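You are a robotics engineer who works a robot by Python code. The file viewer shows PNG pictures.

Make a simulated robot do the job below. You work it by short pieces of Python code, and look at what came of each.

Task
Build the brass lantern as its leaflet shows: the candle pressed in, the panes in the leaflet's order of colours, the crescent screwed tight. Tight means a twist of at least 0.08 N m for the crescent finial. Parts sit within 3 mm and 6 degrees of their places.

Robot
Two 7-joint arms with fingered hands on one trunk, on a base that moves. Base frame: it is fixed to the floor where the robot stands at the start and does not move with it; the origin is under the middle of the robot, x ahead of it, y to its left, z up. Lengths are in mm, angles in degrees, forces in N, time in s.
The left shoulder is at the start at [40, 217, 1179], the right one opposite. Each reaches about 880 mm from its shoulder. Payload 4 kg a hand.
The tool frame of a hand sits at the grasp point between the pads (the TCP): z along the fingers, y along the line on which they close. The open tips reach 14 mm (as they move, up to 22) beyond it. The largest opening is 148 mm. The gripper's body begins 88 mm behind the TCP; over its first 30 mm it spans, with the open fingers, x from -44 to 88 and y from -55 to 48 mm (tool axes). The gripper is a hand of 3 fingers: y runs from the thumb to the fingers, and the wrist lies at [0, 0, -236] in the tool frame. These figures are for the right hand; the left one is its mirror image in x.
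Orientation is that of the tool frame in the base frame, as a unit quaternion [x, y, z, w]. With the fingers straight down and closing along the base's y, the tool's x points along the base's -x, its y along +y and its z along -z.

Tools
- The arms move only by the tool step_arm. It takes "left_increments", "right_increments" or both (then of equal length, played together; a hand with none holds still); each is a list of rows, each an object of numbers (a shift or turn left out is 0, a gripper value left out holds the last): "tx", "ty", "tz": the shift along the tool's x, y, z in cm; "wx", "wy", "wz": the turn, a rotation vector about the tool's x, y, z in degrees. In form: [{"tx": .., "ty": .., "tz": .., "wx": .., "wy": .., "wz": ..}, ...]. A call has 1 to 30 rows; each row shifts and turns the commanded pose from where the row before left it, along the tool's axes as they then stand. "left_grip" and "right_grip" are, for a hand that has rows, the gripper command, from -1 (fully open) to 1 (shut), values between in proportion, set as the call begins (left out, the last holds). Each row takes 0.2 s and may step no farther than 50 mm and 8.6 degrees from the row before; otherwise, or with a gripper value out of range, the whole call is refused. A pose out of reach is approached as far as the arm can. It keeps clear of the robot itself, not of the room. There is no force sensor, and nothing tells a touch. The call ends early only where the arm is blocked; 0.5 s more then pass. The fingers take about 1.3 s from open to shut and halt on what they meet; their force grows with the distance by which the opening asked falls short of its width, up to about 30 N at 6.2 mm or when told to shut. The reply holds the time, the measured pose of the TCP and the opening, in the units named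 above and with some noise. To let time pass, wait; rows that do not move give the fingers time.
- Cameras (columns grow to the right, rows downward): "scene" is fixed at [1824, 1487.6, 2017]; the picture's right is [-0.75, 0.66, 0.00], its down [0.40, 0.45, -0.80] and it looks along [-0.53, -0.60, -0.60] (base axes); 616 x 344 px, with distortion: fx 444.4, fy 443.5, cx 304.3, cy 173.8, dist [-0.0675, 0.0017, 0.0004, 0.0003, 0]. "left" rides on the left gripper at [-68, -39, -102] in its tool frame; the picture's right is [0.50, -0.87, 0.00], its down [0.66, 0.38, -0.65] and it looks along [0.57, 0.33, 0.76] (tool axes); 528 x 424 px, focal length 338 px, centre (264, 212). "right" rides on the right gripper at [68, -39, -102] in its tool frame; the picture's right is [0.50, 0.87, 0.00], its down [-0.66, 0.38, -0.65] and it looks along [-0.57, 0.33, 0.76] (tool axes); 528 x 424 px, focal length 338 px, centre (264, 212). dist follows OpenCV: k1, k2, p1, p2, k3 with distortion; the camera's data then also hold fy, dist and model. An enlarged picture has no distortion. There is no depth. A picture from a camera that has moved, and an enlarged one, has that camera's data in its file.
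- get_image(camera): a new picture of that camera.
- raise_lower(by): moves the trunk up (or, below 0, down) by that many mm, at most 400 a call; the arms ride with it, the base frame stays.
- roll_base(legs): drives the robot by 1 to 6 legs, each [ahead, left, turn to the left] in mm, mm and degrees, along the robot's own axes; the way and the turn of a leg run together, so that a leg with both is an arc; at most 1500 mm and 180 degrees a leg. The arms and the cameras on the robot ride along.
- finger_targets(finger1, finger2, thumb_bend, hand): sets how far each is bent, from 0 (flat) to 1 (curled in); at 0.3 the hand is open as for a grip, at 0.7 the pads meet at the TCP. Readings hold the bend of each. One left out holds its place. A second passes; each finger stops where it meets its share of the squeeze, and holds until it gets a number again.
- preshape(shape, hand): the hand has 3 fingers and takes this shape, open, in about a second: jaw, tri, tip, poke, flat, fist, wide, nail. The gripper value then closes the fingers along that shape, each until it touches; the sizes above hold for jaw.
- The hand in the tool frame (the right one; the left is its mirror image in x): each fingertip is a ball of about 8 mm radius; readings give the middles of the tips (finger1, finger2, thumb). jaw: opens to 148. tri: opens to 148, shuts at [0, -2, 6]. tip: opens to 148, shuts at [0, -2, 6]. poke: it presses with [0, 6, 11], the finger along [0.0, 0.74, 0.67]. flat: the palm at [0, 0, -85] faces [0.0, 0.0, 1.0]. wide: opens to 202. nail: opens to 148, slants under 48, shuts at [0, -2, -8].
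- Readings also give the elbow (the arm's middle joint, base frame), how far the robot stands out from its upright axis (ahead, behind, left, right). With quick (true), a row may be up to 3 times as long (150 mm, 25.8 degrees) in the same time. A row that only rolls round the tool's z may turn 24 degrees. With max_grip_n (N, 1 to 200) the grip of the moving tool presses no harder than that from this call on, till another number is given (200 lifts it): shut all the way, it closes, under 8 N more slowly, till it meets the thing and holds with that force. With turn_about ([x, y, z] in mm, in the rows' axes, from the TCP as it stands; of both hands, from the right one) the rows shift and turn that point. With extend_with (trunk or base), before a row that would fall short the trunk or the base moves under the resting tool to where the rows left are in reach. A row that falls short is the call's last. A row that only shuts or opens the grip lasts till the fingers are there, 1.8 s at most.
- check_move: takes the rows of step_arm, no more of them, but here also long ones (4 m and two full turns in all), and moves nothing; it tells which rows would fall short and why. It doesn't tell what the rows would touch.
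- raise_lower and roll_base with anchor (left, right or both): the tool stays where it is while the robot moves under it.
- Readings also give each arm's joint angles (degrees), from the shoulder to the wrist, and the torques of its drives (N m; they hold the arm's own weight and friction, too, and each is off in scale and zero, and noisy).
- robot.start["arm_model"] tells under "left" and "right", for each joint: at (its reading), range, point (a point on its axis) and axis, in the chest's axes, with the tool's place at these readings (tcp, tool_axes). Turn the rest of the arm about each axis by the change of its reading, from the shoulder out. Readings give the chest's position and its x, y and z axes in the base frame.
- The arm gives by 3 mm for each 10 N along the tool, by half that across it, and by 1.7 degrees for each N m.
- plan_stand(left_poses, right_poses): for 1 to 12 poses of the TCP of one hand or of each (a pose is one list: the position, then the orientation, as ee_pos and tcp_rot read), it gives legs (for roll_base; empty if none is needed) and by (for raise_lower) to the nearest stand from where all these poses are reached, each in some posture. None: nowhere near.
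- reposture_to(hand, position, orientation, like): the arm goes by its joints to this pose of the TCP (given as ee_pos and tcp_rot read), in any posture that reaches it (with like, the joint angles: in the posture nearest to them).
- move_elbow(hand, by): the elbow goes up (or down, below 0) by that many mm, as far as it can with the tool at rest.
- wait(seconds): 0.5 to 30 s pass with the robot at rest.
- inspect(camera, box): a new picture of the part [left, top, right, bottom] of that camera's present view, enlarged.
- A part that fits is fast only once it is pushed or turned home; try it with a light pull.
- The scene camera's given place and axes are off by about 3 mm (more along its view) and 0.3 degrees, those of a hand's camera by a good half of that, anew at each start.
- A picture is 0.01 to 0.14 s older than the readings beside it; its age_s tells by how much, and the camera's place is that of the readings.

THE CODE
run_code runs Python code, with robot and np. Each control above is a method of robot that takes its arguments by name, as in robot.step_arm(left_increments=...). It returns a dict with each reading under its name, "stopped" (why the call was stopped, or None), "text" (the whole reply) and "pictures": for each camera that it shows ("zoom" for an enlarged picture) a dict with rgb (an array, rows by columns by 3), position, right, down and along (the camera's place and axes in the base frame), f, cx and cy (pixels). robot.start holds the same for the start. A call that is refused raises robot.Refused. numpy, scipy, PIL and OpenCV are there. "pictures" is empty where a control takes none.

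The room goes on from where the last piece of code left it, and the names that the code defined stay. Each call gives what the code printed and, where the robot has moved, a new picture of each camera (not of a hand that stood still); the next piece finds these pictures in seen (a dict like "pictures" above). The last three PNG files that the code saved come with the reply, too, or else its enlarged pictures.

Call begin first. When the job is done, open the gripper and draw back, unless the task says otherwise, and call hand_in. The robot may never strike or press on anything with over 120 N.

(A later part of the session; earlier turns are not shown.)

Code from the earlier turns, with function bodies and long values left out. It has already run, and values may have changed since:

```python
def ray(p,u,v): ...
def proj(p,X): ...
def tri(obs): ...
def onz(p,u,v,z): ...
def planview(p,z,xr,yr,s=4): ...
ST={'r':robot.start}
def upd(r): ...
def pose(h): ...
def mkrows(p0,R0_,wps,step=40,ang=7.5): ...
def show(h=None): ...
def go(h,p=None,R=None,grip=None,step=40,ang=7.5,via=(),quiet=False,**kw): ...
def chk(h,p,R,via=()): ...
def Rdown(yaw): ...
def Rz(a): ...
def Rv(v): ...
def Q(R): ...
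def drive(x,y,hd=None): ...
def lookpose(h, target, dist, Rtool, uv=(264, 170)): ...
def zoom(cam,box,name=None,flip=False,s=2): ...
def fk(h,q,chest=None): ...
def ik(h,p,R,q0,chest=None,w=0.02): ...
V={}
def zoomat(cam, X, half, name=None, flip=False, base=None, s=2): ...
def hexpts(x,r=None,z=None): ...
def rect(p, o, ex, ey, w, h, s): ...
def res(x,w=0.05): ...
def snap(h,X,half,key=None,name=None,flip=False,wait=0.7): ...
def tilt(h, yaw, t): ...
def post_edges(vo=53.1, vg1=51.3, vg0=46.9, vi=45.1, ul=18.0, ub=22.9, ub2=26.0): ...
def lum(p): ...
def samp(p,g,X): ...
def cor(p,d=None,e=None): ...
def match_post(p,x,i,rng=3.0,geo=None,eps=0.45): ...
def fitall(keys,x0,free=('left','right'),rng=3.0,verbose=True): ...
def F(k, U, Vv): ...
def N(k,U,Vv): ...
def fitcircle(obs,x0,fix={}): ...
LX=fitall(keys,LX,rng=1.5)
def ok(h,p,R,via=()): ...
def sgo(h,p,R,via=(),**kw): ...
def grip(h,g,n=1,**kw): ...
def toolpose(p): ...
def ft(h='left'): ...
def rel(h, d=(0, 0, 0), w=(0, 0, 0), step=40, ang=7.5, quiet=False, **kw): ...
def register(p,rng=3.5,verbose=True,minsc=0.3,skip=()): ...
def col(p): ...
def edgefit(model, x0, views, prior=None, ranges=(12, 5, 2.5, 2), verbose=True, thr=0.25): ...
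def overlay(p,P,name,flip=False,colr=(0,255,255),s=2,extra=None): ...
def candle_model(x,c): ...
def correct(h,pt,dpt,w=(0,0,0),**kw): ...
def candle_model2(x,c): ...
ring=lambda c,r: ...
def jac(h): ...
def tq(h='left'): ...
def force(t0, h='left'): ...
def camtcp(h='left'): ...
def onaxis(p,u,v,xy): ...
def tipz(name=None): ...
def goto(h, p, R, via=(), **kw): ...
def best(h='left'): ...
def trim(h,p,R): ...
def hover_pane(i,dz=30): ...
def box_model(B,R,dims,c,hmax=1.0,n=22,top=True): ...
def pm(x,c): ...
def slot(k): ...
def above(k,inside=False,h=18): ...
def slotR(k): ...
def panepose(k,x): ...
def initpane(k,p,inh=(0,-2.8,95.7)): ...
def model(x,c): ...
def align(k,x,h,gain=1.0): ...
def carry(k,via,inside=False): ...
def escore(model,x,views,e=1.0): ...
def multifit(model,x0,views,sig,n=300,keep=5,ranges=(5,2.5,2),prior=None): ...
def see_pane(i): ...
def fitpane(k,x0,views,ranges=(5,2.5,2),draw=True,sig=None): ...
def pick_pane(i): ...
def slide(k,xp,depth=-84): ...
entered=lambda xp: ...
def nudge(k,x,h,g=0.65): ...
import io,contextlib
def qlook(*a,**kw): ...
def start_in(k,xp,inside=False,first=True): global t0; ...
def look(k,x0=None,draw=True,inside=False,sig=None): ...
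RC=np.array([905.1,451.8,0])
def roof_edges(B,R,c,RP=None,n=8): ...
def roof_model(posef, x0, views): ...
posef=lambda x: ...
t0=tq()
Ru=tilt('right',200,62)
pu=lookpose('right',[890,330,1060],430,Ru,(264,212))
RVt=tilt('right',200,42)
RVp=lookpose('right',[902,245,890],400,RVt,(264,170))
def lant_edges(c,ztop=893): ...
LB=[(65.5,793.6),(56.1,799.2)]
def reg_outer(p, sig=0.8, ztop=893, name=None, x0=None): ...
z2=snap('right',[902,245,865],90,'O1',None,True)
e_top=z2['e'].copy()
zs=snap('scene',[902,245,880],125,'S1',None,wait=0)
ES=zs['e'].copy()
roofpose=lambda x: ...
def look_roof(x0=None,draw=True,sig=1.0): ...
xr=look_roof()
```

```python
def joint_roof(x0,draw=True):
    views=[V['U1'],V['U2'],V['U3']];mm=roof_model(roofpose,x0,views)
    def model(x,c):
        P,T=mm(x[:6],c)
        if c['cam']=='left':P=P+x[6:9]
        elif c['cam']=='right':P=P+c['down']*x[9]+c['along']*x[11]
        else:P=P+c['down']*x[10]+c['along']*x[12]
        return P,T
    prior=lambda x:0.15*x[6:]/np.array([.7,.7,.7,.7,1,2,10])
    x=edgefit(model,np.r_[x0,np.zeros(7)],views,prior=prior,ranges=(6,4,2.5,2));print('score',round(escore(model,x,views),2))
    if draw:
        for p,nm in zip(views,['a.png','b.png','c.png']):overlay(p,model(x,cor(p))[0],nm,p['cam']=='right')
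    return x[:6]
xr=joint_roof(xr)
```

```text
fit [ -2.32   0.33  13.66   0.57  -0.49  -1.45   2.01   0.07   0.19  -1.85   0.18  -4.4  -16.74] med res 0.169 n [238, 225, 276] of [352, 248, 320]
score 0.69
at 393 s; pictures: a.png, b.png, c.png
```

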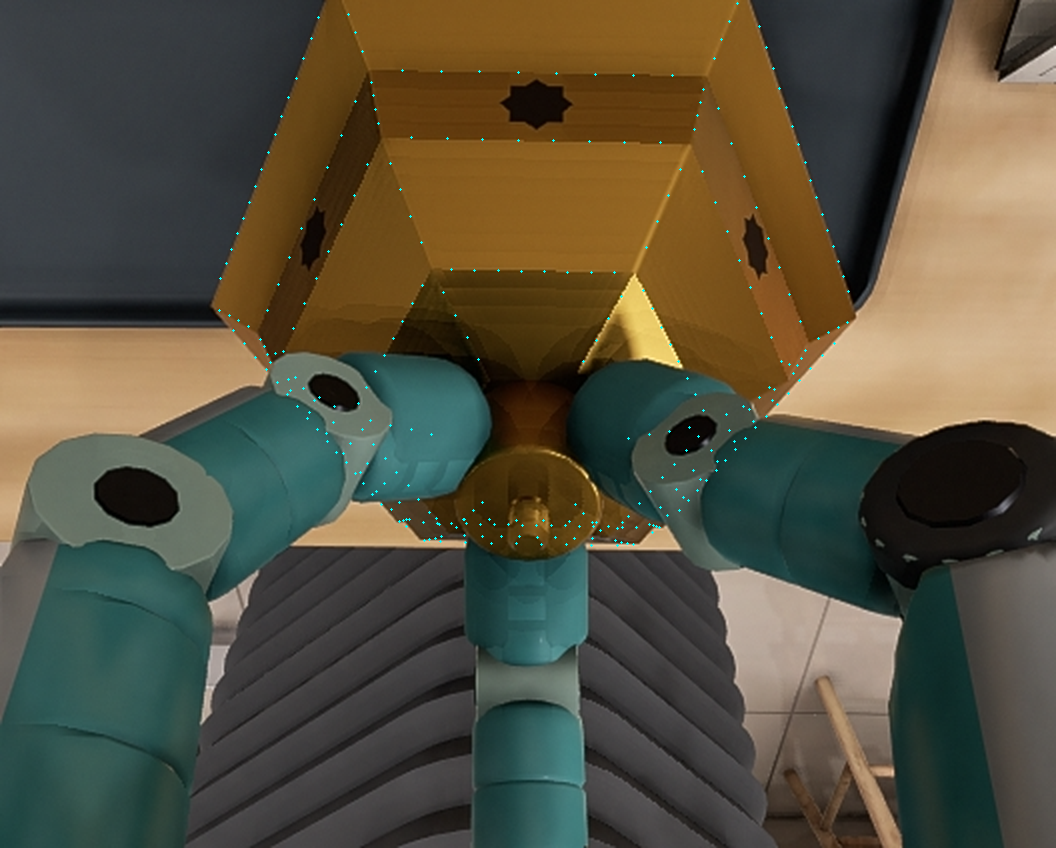

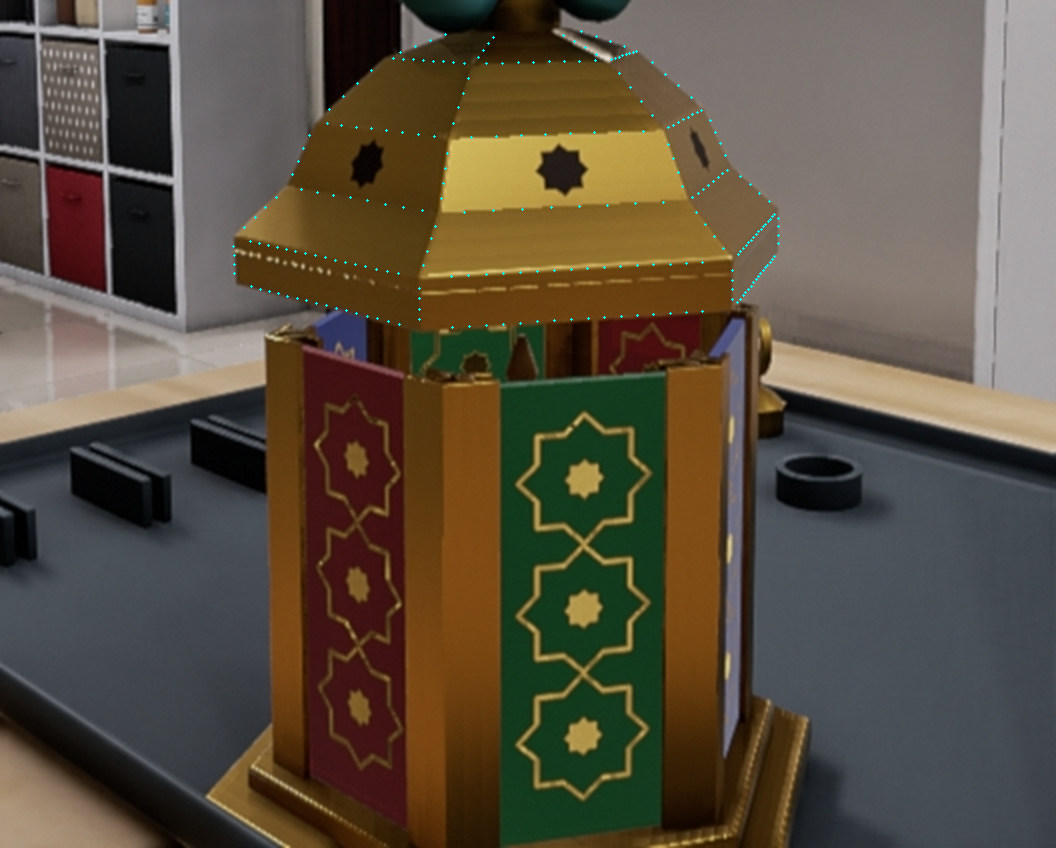

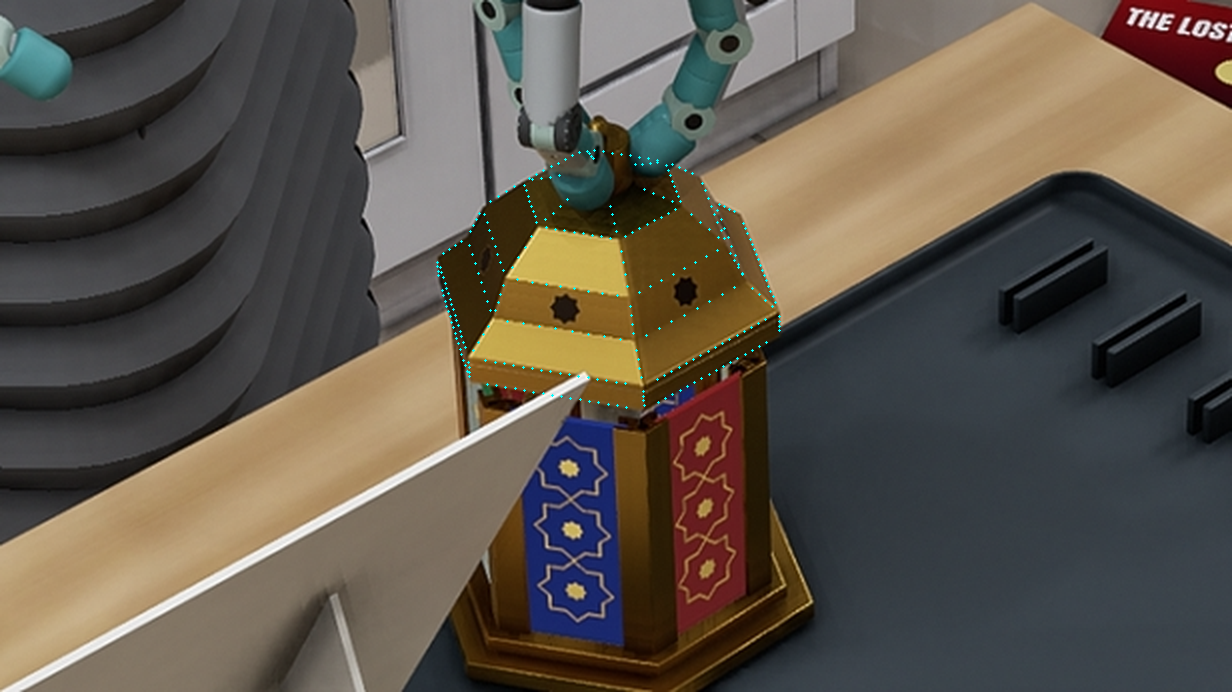

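```python
correct('left',LX[:3]+xr[:3],[1.9,-0.2,-9],-xr[3:],quiet=True,step=4)
with contextlib.redirect_stdout(io.StringIO()):xa=look_roof([0,0,4.5,0,0,0],draw=False,sig=0.7)
print(xa);xr=joint_roof(xa)
```

```text
[ 0.51  1.35  4.15 -0.05 -0.06  0.11]
fit [ -0.52   2.2    5.07   0.06  -0.19   0.02   2.76  -0.05   0.23  -2.07   0.29  -4.99 -19.27] med res 0.172 n [233, 209, 276] of [352, 248, 320]
score 0.68
at 395 s; pictures: scene, left, a.png, b.png, c.png
```

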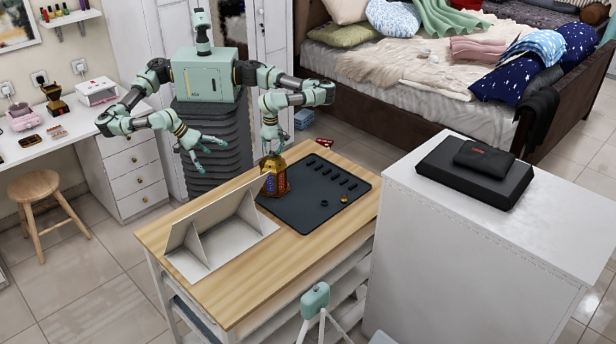

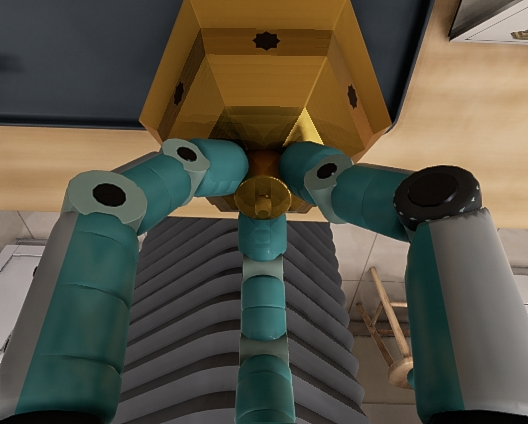

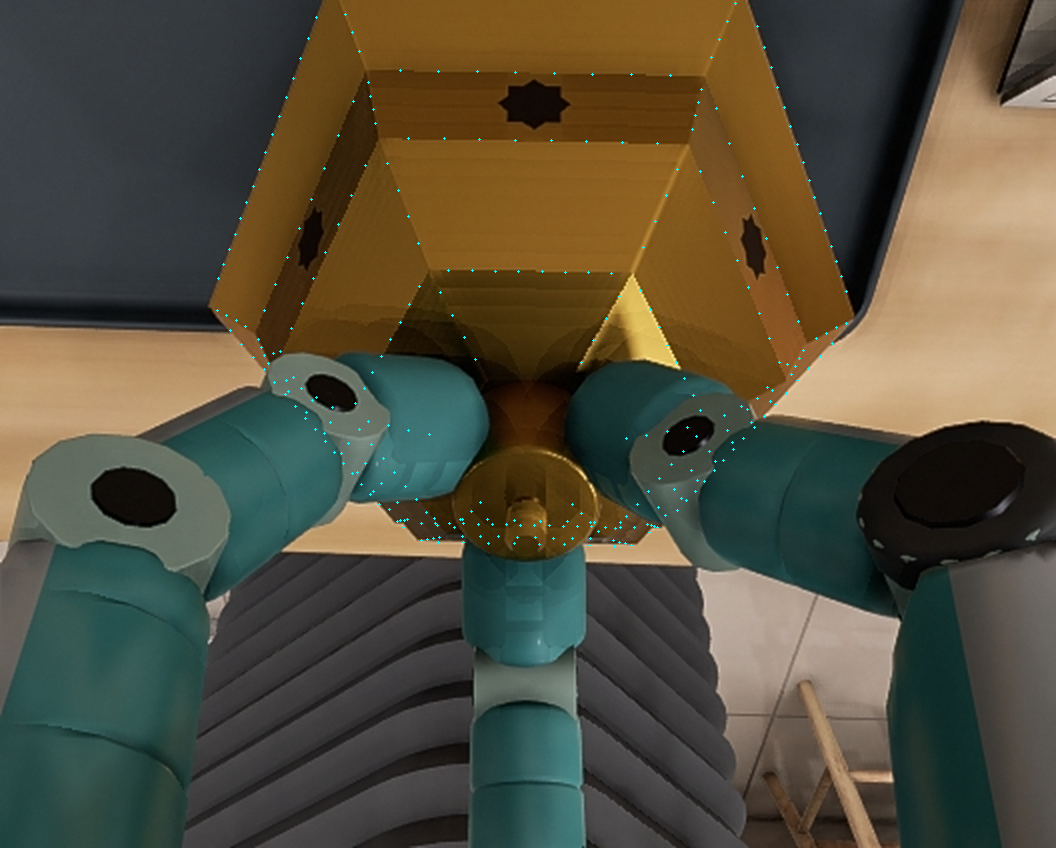

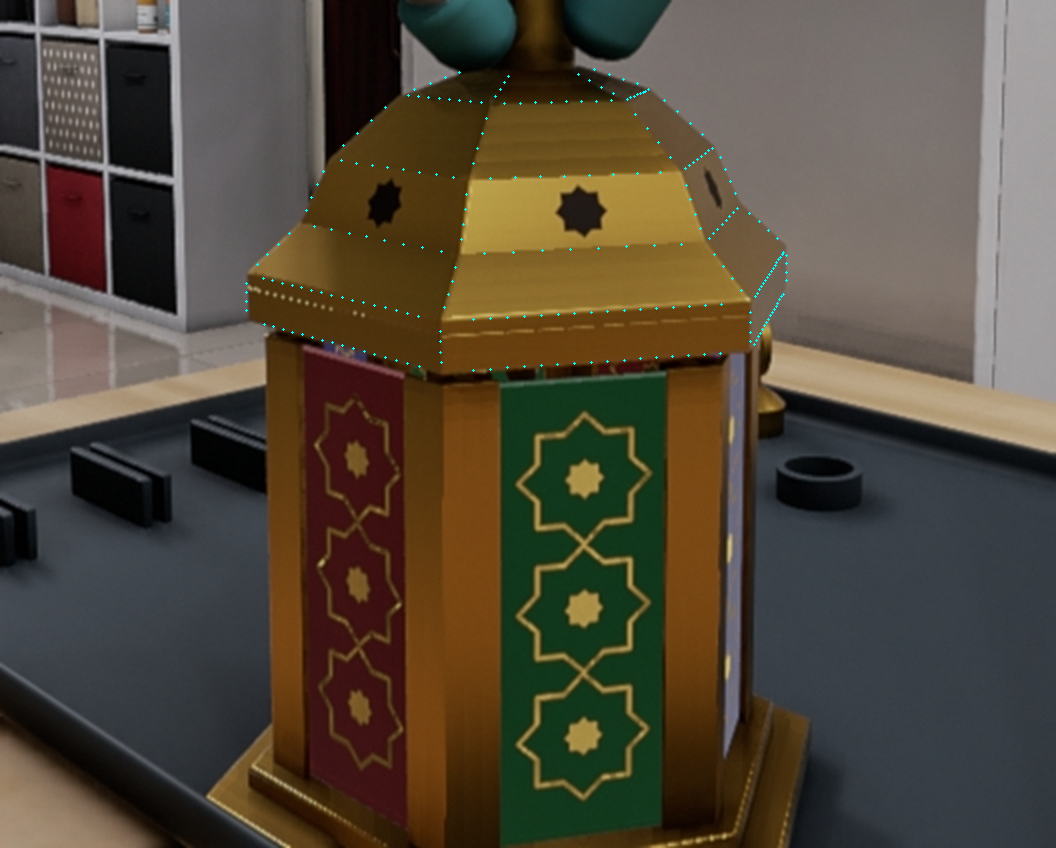

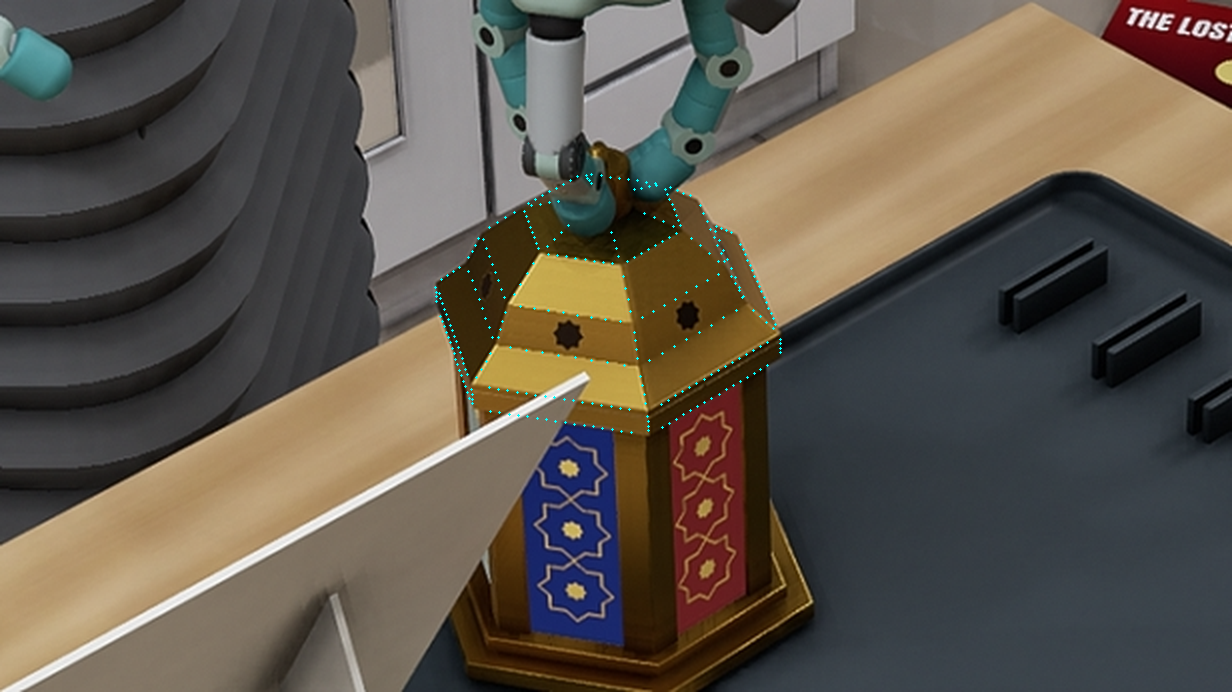

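```python
def qroof(h):
    with contextlib.redirect_stdout(io.StringIO()):xa=look_roof([0,0,h,0,0,0],draw=False,sig=0.7)
    print('roof',xa);return xa
rel('left',[-0.65,-1.05,-1.5],quiet=True);xa=qroof(2.7)
for j in range(3):
    if np.hypot(xa[0],xa[1])<0.6:break
    rel('left',[-0.7*xa[0],-0.7*xa[1],0],quiet=True);xa=qroof(2.7)
t0=tq();h=xa[2]
for i in range(5):
    rel('left',[0,0,-2],quiet=True);h-=2;upd(robot.wait(seconds=0.5));F_=force(t0);print(round(h,1),camtcp(),F_)
    if F_[2]<-5:break
xa=qroof(h+1)
z2=snap('right',[902,245,900],70,None,'b.png',True,wait=0)
z2=snap('scene',[902,245,890],125,None,'c.png',wait=0)
```

```text
roof [-0.64  0.37  2.22  0.01  0.02  0.15]
roof [ 0.57 -0.02  2.09  0.1  -0.02  0.07]
0.1 [903.07 245.42 973.73] [-0.62  0.59 -1.21]
-1.9 [904.81 244.53 971.97] [-0.84  0.39 -1.23]
-3.9 [903.89 245.39 970.05] [-0.87  0.38 -0.1 ]
-5.9 [904.2  244.87 967.04] [ 0.48 -0.14 -1.2 ]
-7.9 [904.36 245.76 966.45] [-0.01  0.07 -1.92]
roof [ 0.74 -0.1  -7.1   0.11  0.21  0.25]
at 404 s; pictures: scene, left, b.png, c.png
```

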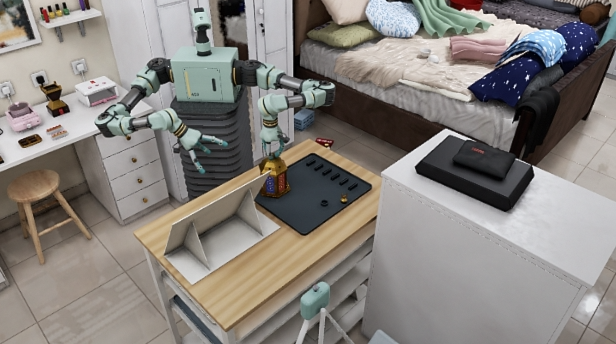

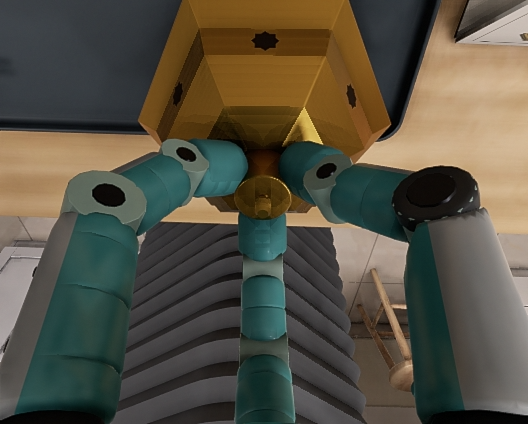

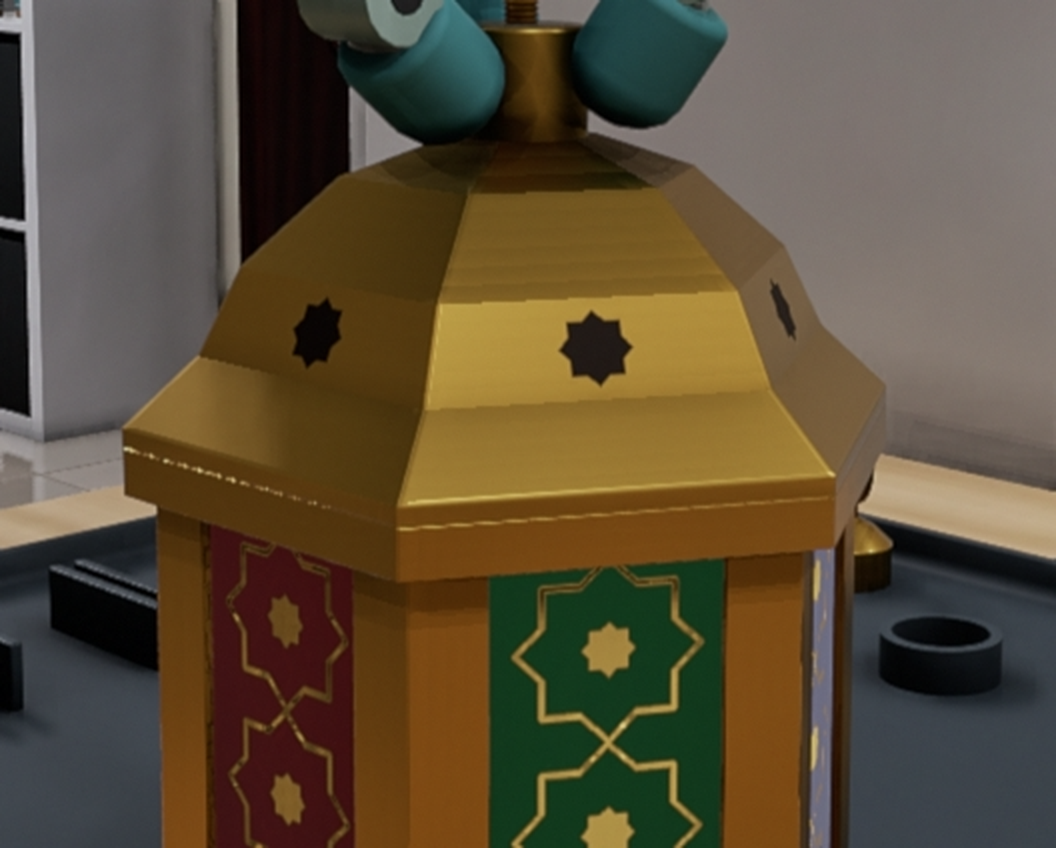

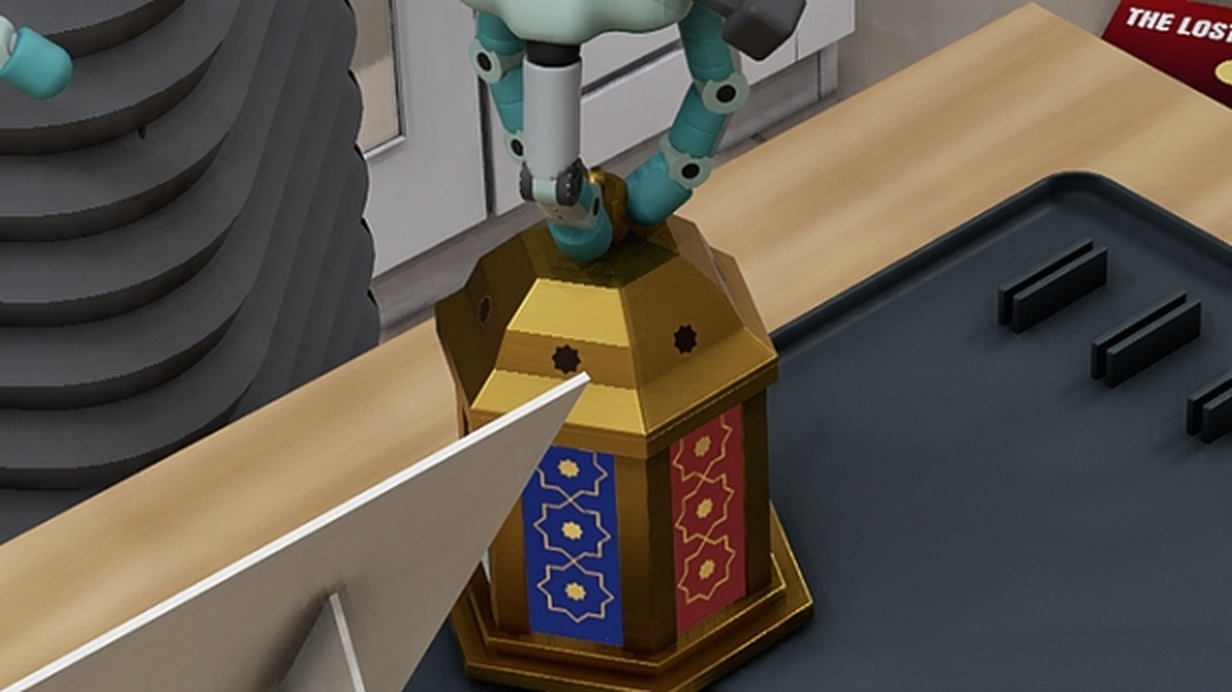

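```python
n=0
for i in range(6):
    rel('left',[0,0,-2],quiet=True);n+=1;upd(robot.wait(seconds=0.5));F_=force(t0);print(camtcp(),F_)
    if F_[2]<-20:break
xa=qroof(-7.5)
rel('left',[0,0,2*n-1.5],step=3,quiet=True);upd(robot.wait(seconds=0.5));print(force(t0));xa=qroof(-7.5)
for i in range(4):
    rel('left',[0,0,1],quiet=True);upd(robot.wait(seconds=0.5));F_=force(t0);print(camtcp(),F_);xb=qroof(-7)
    if xb[2]>xa[2]+1 or F_[2]>4:break
```

```text
[902.6  244.09 965.25] [-0.38 -1.15 -5.83]
[902.74 244.26 965.08] [  0.62  -0.29 -10.31]
[902.78 244.12 964.86] [  0.33  -0.8  -16.64]
[902.99 244.29 964.69] [  1.53  -0.17 -18.36]
[905.16 244.95 965.88] [  1.46   1.16 -24.99]
roof [ 0.85 -0.6  -7.03 -0.08  0.02  0.21]
[-1.49  1.13 -4.43]
roof [ 0.44 -0.04 -7.08 -0.24 -0.04 -0.19]
[904.71 245.24 966.16] [-1.25  0.88 -3.89]
roof [ 0.49 -0.03 -7.   -0.19 -0.02 -0.23]
[904.64 245.53 966.36] [-0.64  0.24 -0.78]
roof [ 0.4   0.51 -7.04 -0.05  0.03 -0.51]
[902.8  244.98 966.73] [-0.6   0.29 -0.22]
roof [-0.61  0.26 -6.38  0.17  0.42 -0.54]
[903.31 245.98 967.91] [-0.52  0.33 -0.52]
roof [-0.45  0.6  -5.47  0.24  0.43 -0.61]
at 418 s; pictures: scene, 992_zoom.png, 994_zoom.png, 996_zoom.png
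```

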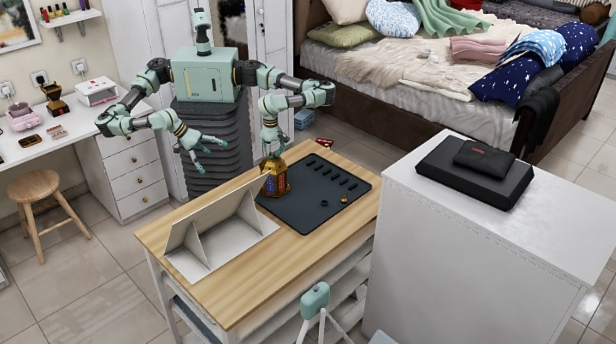

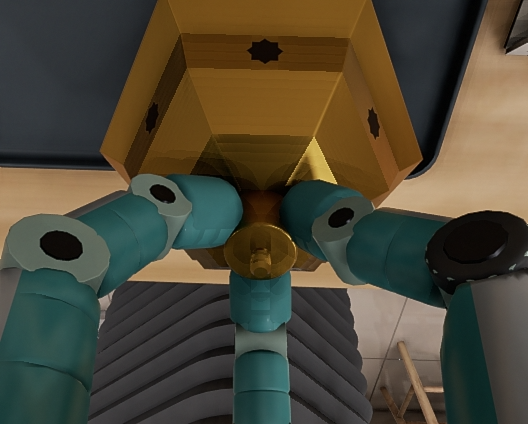

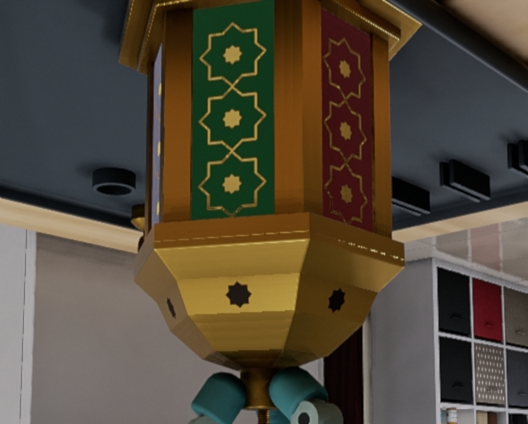

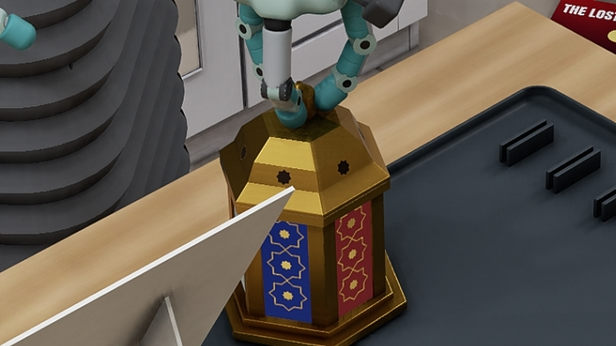

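```python
rel('left',[0,0,-3.5],step=2,quiet=True);upd(robot.wait(seconds=0.5));print(force(t0))
grip('left',0.45)
rel('left',[0,0,50],step=10,quiet=True)
zl=snap('left',[902,245,940],80,'U1','c.png')
m=roof_model(roofpose,[0,0,-7,0,0,0],[zl]);print(multifit(m,[0,0,-7,0,0,0],[zl],[1,1,1,.3,.3,.3],n=100,keep=3))
FC=np.array([736.0,514.2,785.8]);Rf=Rdown(214)
goto('left',[FC[0],FC[1],870],Rf,via=[([800,400,1020],Rf),([FC[0],FC[1],930],Rf)],grip=0.46)
print(trim('left',[FC[0],FC[1],865],Rf));show('left')
z=snap('left',FC+[0,0,15],45,'F3','a.png')
z2=snap('scene',FC+[0,0,30],125,None,'b.png',wait=0);ft()
```

```text
[-1.17  0.41 -3.33]
w 40.2 [[-24.1, 13.7, 5.7], [24.6, 14.7, 5.5], [-0.2, -28.6, 6.1]] [0.59, 0.59, 0.59] None
multi [0.61, 0.61, 0.61]
fit [ 0.9   1.51 -5.59  0.02 -0.08 -0.56] med res 0.103 n [244] of [352]
[ 0.9   1.51 -5.59  0.02 -0.08 -0.56]
(array([-1.51, -1.84, -4.52]), array([-0.02, -0.34,  0.04]))
left [735.9 513.1 864.2] z [-0.004, 0.0, -1.0] y [-0.83, -0.558, 0.004] w 40.3 q [74.3, 69.1, -81.2, 54.1, -121.3, 98.2, -56.5] elbow [625.3, 254.9, 1146.2]
t 426.5 base [874.3, -272.6, 44.9] chest [877.6, -263.6, 1182.1] stopped None
w 40.3 [[-24.1, 13.7, 5.7], [24.6, 14.4, 5.7], [-0.2, -28.6, 6.1]] tq [16.91, 6.39, 5.39, 0.35, -0.03, -0.07, -0.02]
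at 427 s; pictures: scene, left, c.png, a.png, b.png
```

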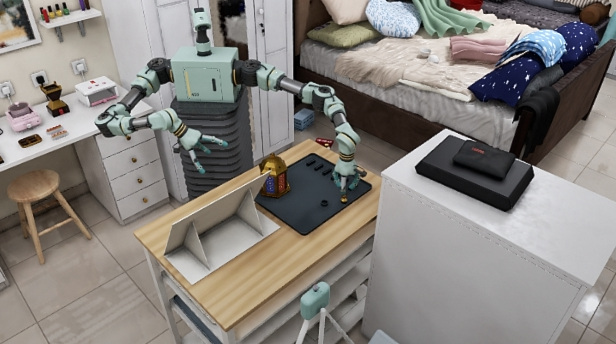

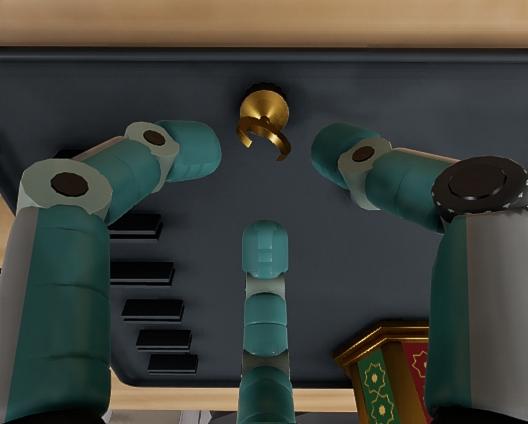

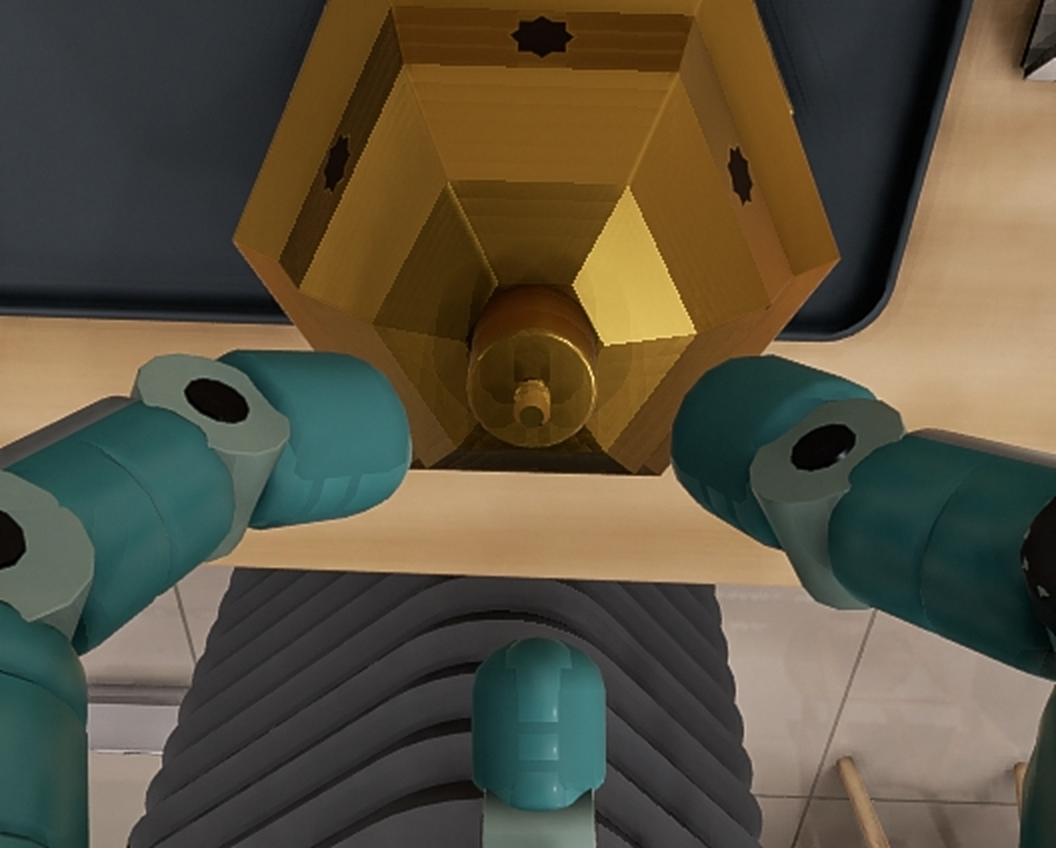

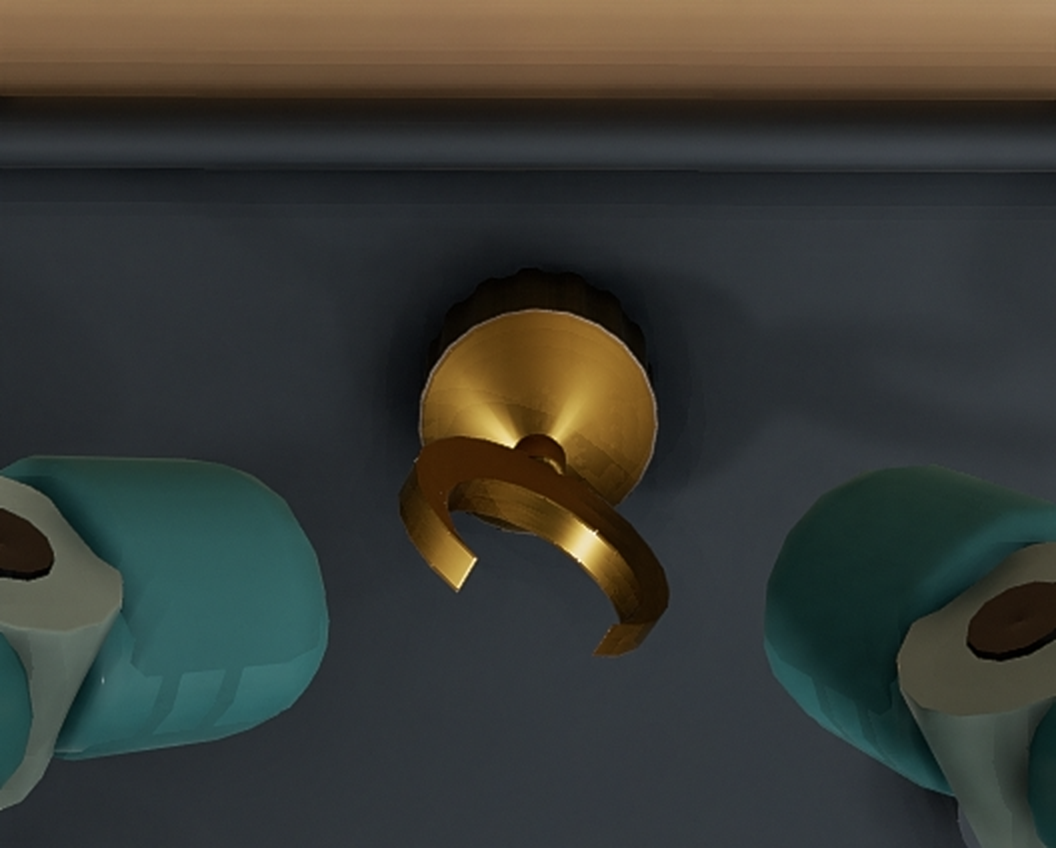

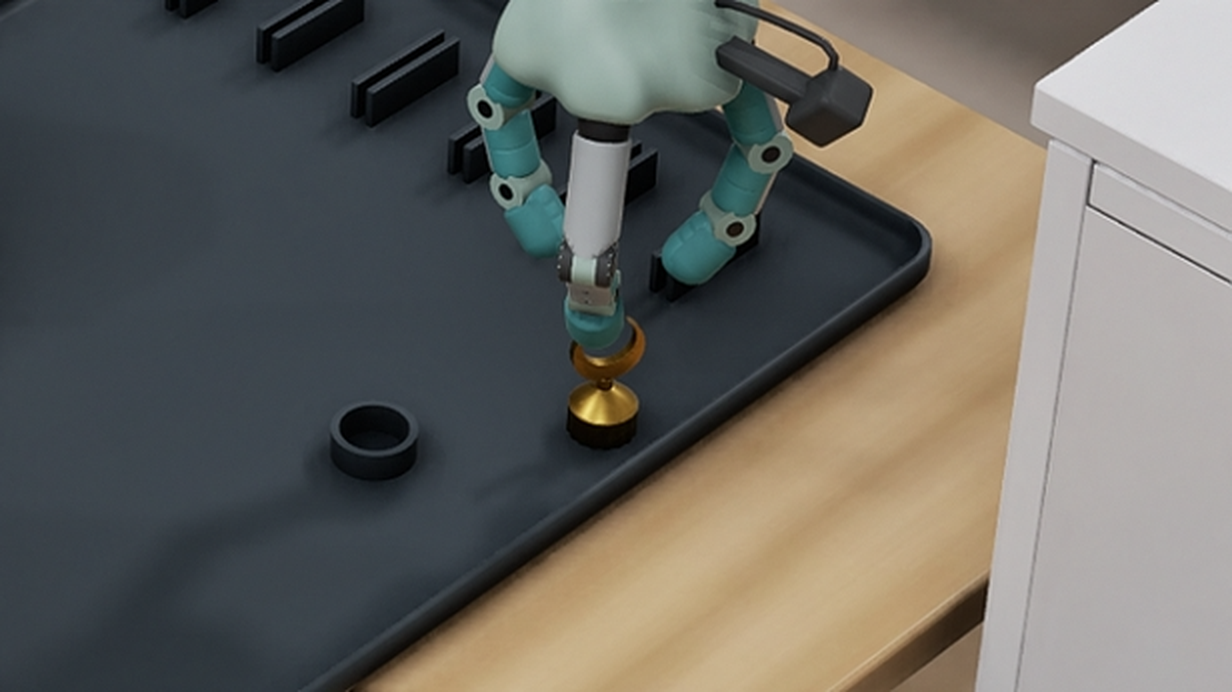

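```python
x,e=fitcircle([N('F3',419,415),N('F3',657,415),N('F3',538,309),N('F3',455,340),N('F3',622,340),N('F3',630,492)],[736,514,796.8,13],fix={2:796.8});print(x,e)
print('rim',[onz(*N('F3',538,168),zz) for zz in (786,792,798)])
print('rim2',[onz(*F('F2',185,500),zz) for zz in (786,792,798)])
pt_,Rt_=toolpose(V['F3']);d=np.r_[x[:2],809]-pt_;print(d)
rel('left',d,step=8,quiet=True);upd(robot.wait(seconds=0.5));t0=tq()
for i in range(7):
    rel('left',[0,0,-1.5],quiet=True);upd(robot.wait(seconds=0.5));F_=force(t0);print(best()[0],F_,ST['r']['left_fingertips'])
    if F_[2]<-2.8:break
z=snap('left',FC+[0,0,15],45,'F3','a.png',wait=0)
z2=snap('scene',FC+[0,0,30],125,None,'b.png',wait=0)
z2=snap('right',FC+[0,0,30],60,None,'c.png',True,wait=0)
```

```text
[736.5  513.37 796.8   12.82] 0.08843152299147938
rim [array([734.89, 536.62, 786.  ]), array([734.79, 538.43, 792.  ]), array([734.69, 540.24, 798.  ])]
rim2 [array([744.35, 541.69, 786.  ]), array([741.48, 540.93, 792.  ]), array([738.61, 540.16, 798.  ])]
[ -0.66   1.26 -55.76]
[735.75 513.78 807.07] [ 0.43  0.28 -1.92] [[-24.1, 13.7, 5.7], [24.6, 14.4, 5.7], [-0.2, -28.6, 6.1]]
[734.89 514.34 805.88] [ 0.24  0.32 -0.19] [[-24.1, 13.7, 5.7], [24.6, 14.4, 5.7], [-0.2, -28.6, 6.1]]
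[735.24 514.62 804.72] [ 0.15  0.22 -1.01] [[-24.1, 13.7, 5.7], [24.6, 14.4, 5.7], [-0.2, -28.6, 6.1]]
[734.33 514.55 802.21] [ 0.05 -0.09 -0.08] [[-24.1, 13.7, 5.7], [24.6, 14.4, 5.7], [-0.2, -28.6, 6.1]]
[734.47 514.87 801.05] [ 0.23  0.   -0.37] [[-24.1, 13.7, 5.7], [24.6, 14.4, 5.7], [-0.2, -28.6, 6.1]]
[734.28 514.   800.49] [-0.16 -0.23 -0.36] [[-24.1, 13.7, 5.7], [24.6, 14.4, 5.7], [-0.2, -28.6, 6.1]]
[733.77 513.46 799.35] [-0.43 -0.27 -0.32] [[-24.1, 13.7, 5.7], [24.6, 14.4, 5.7], [-0.2, -28.6, 6.1]]
at 437 s; pictures: scene, left, a.png, b.png, c.png
```

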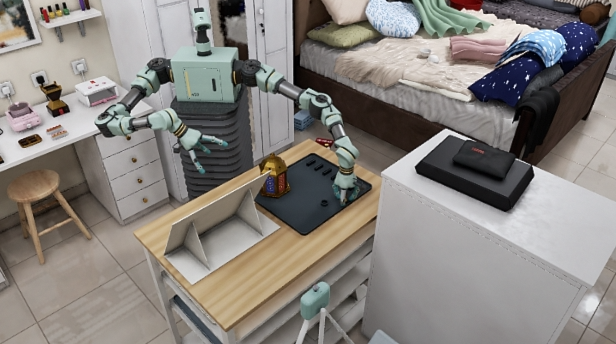

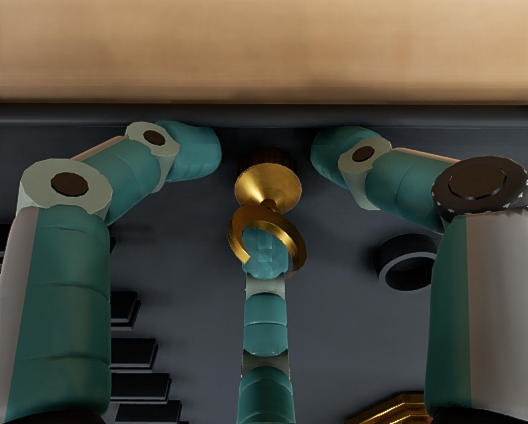

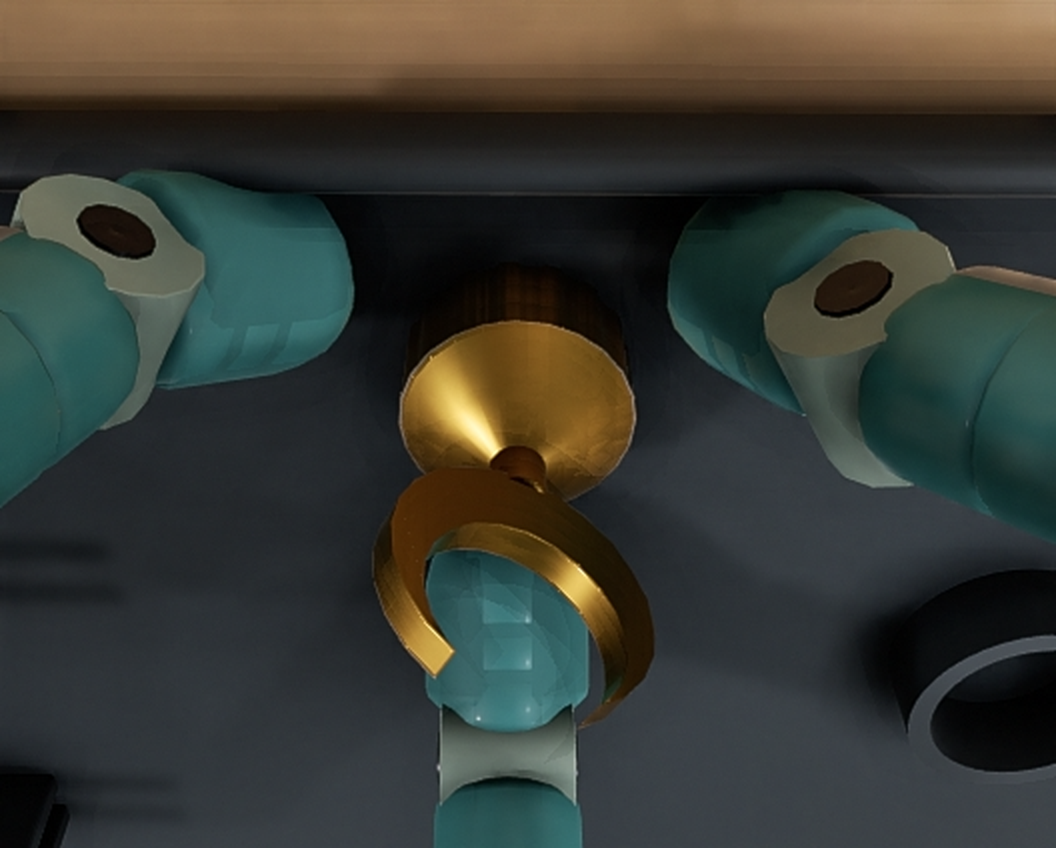

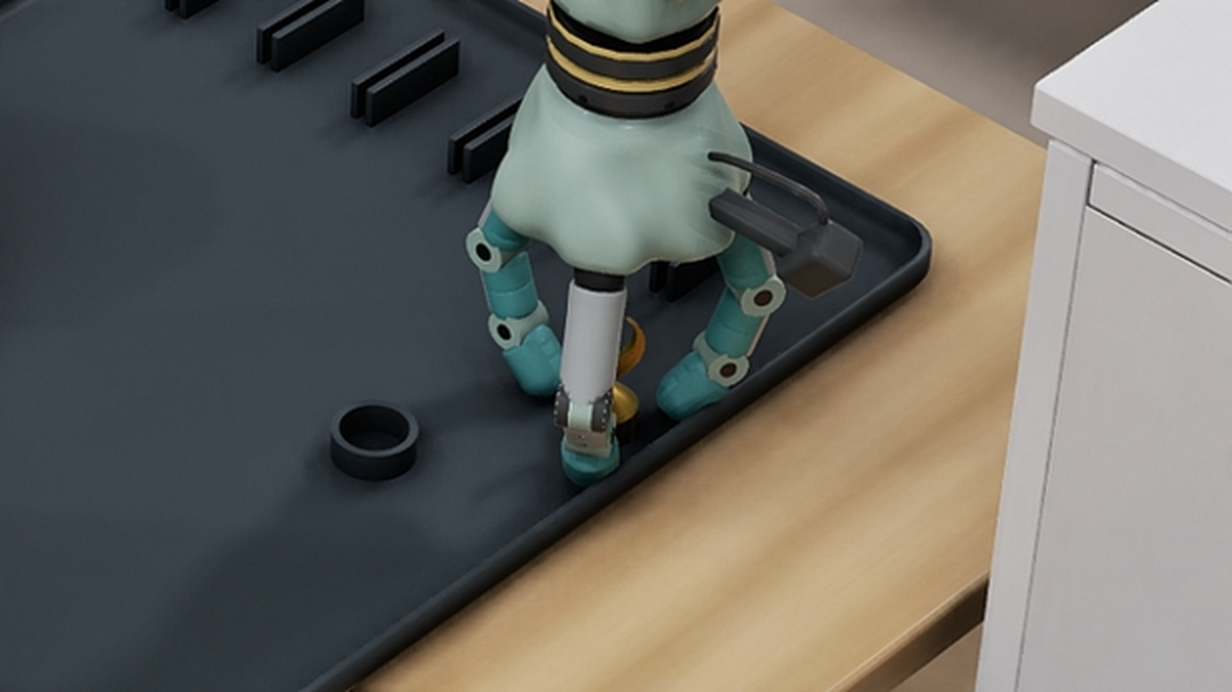

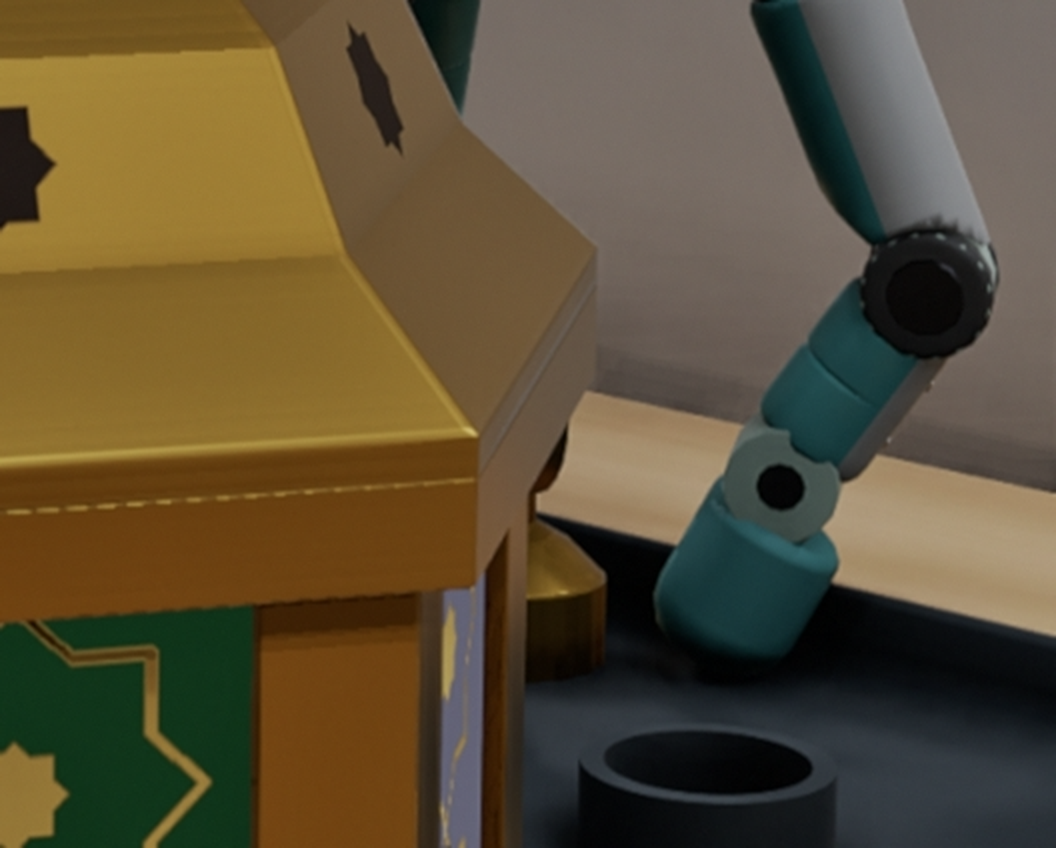

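```python
obs=[N('F3',399,410),N('F3',636,412),N('F3',517,320),N('F3',435,349),N('F3',600,349),N('F3',610,472),N('F3',420,466)]
x,e=fitcircle(obs,[736,514,796.8,12.85],fix={3:12.85});print(x,e)
x,e=fitcircle(obs,[736,514,796.8,12.85],fix={2:796.8});print(x,e)
pt_,Rt_=toolpose(V['F3']);print(pt_,Rt_.T@(np.r_[x[:3]]-pt_))
d=x[:3]-pt_;rel('left',[0.7*d[0],0.7*d[1],0],quiet=True)
grip('left',0.55)
grip('left',1.0,max_grip_n=22)
z=snap('left',FC+[0,0,15],45,'F4','a.png');ft()
z2=snap('right',FC+[0,0,30],60,None,'c.png',True,wait=0)
```

```text
[734.5  512.33 795.73  12.85] 0.13861901282163025
[734.43 513.14 796.8   12.72] 0.13805608597239427
[733.41 512.97 799.32] [ 0.44 -0.96  2.52]
w 34.4 [[-15.0, 7.3, 1.8], [16.2, 8.0, 1.5], [0.5, -19.1, 2.9]] [0.67, 0.66, 0.61] None
w 31.5 [[-14.2, 6.7, 1.5], [15.0, 7.7, 2.5], [-0.4, -18.3, 2.6]] [0.67, 0.66, 0.62] None
w 31.2 [[-14.2, 6.7, 1.5], [14.8, 9.6, 3.3], [-0.4, -18.3, 2.6]] tq [18.22, 9.3, 5.16, 0.1, -0.01, -0.07, -0.05]
at 440 s; pictures: scene, left, a.png, c.png
```

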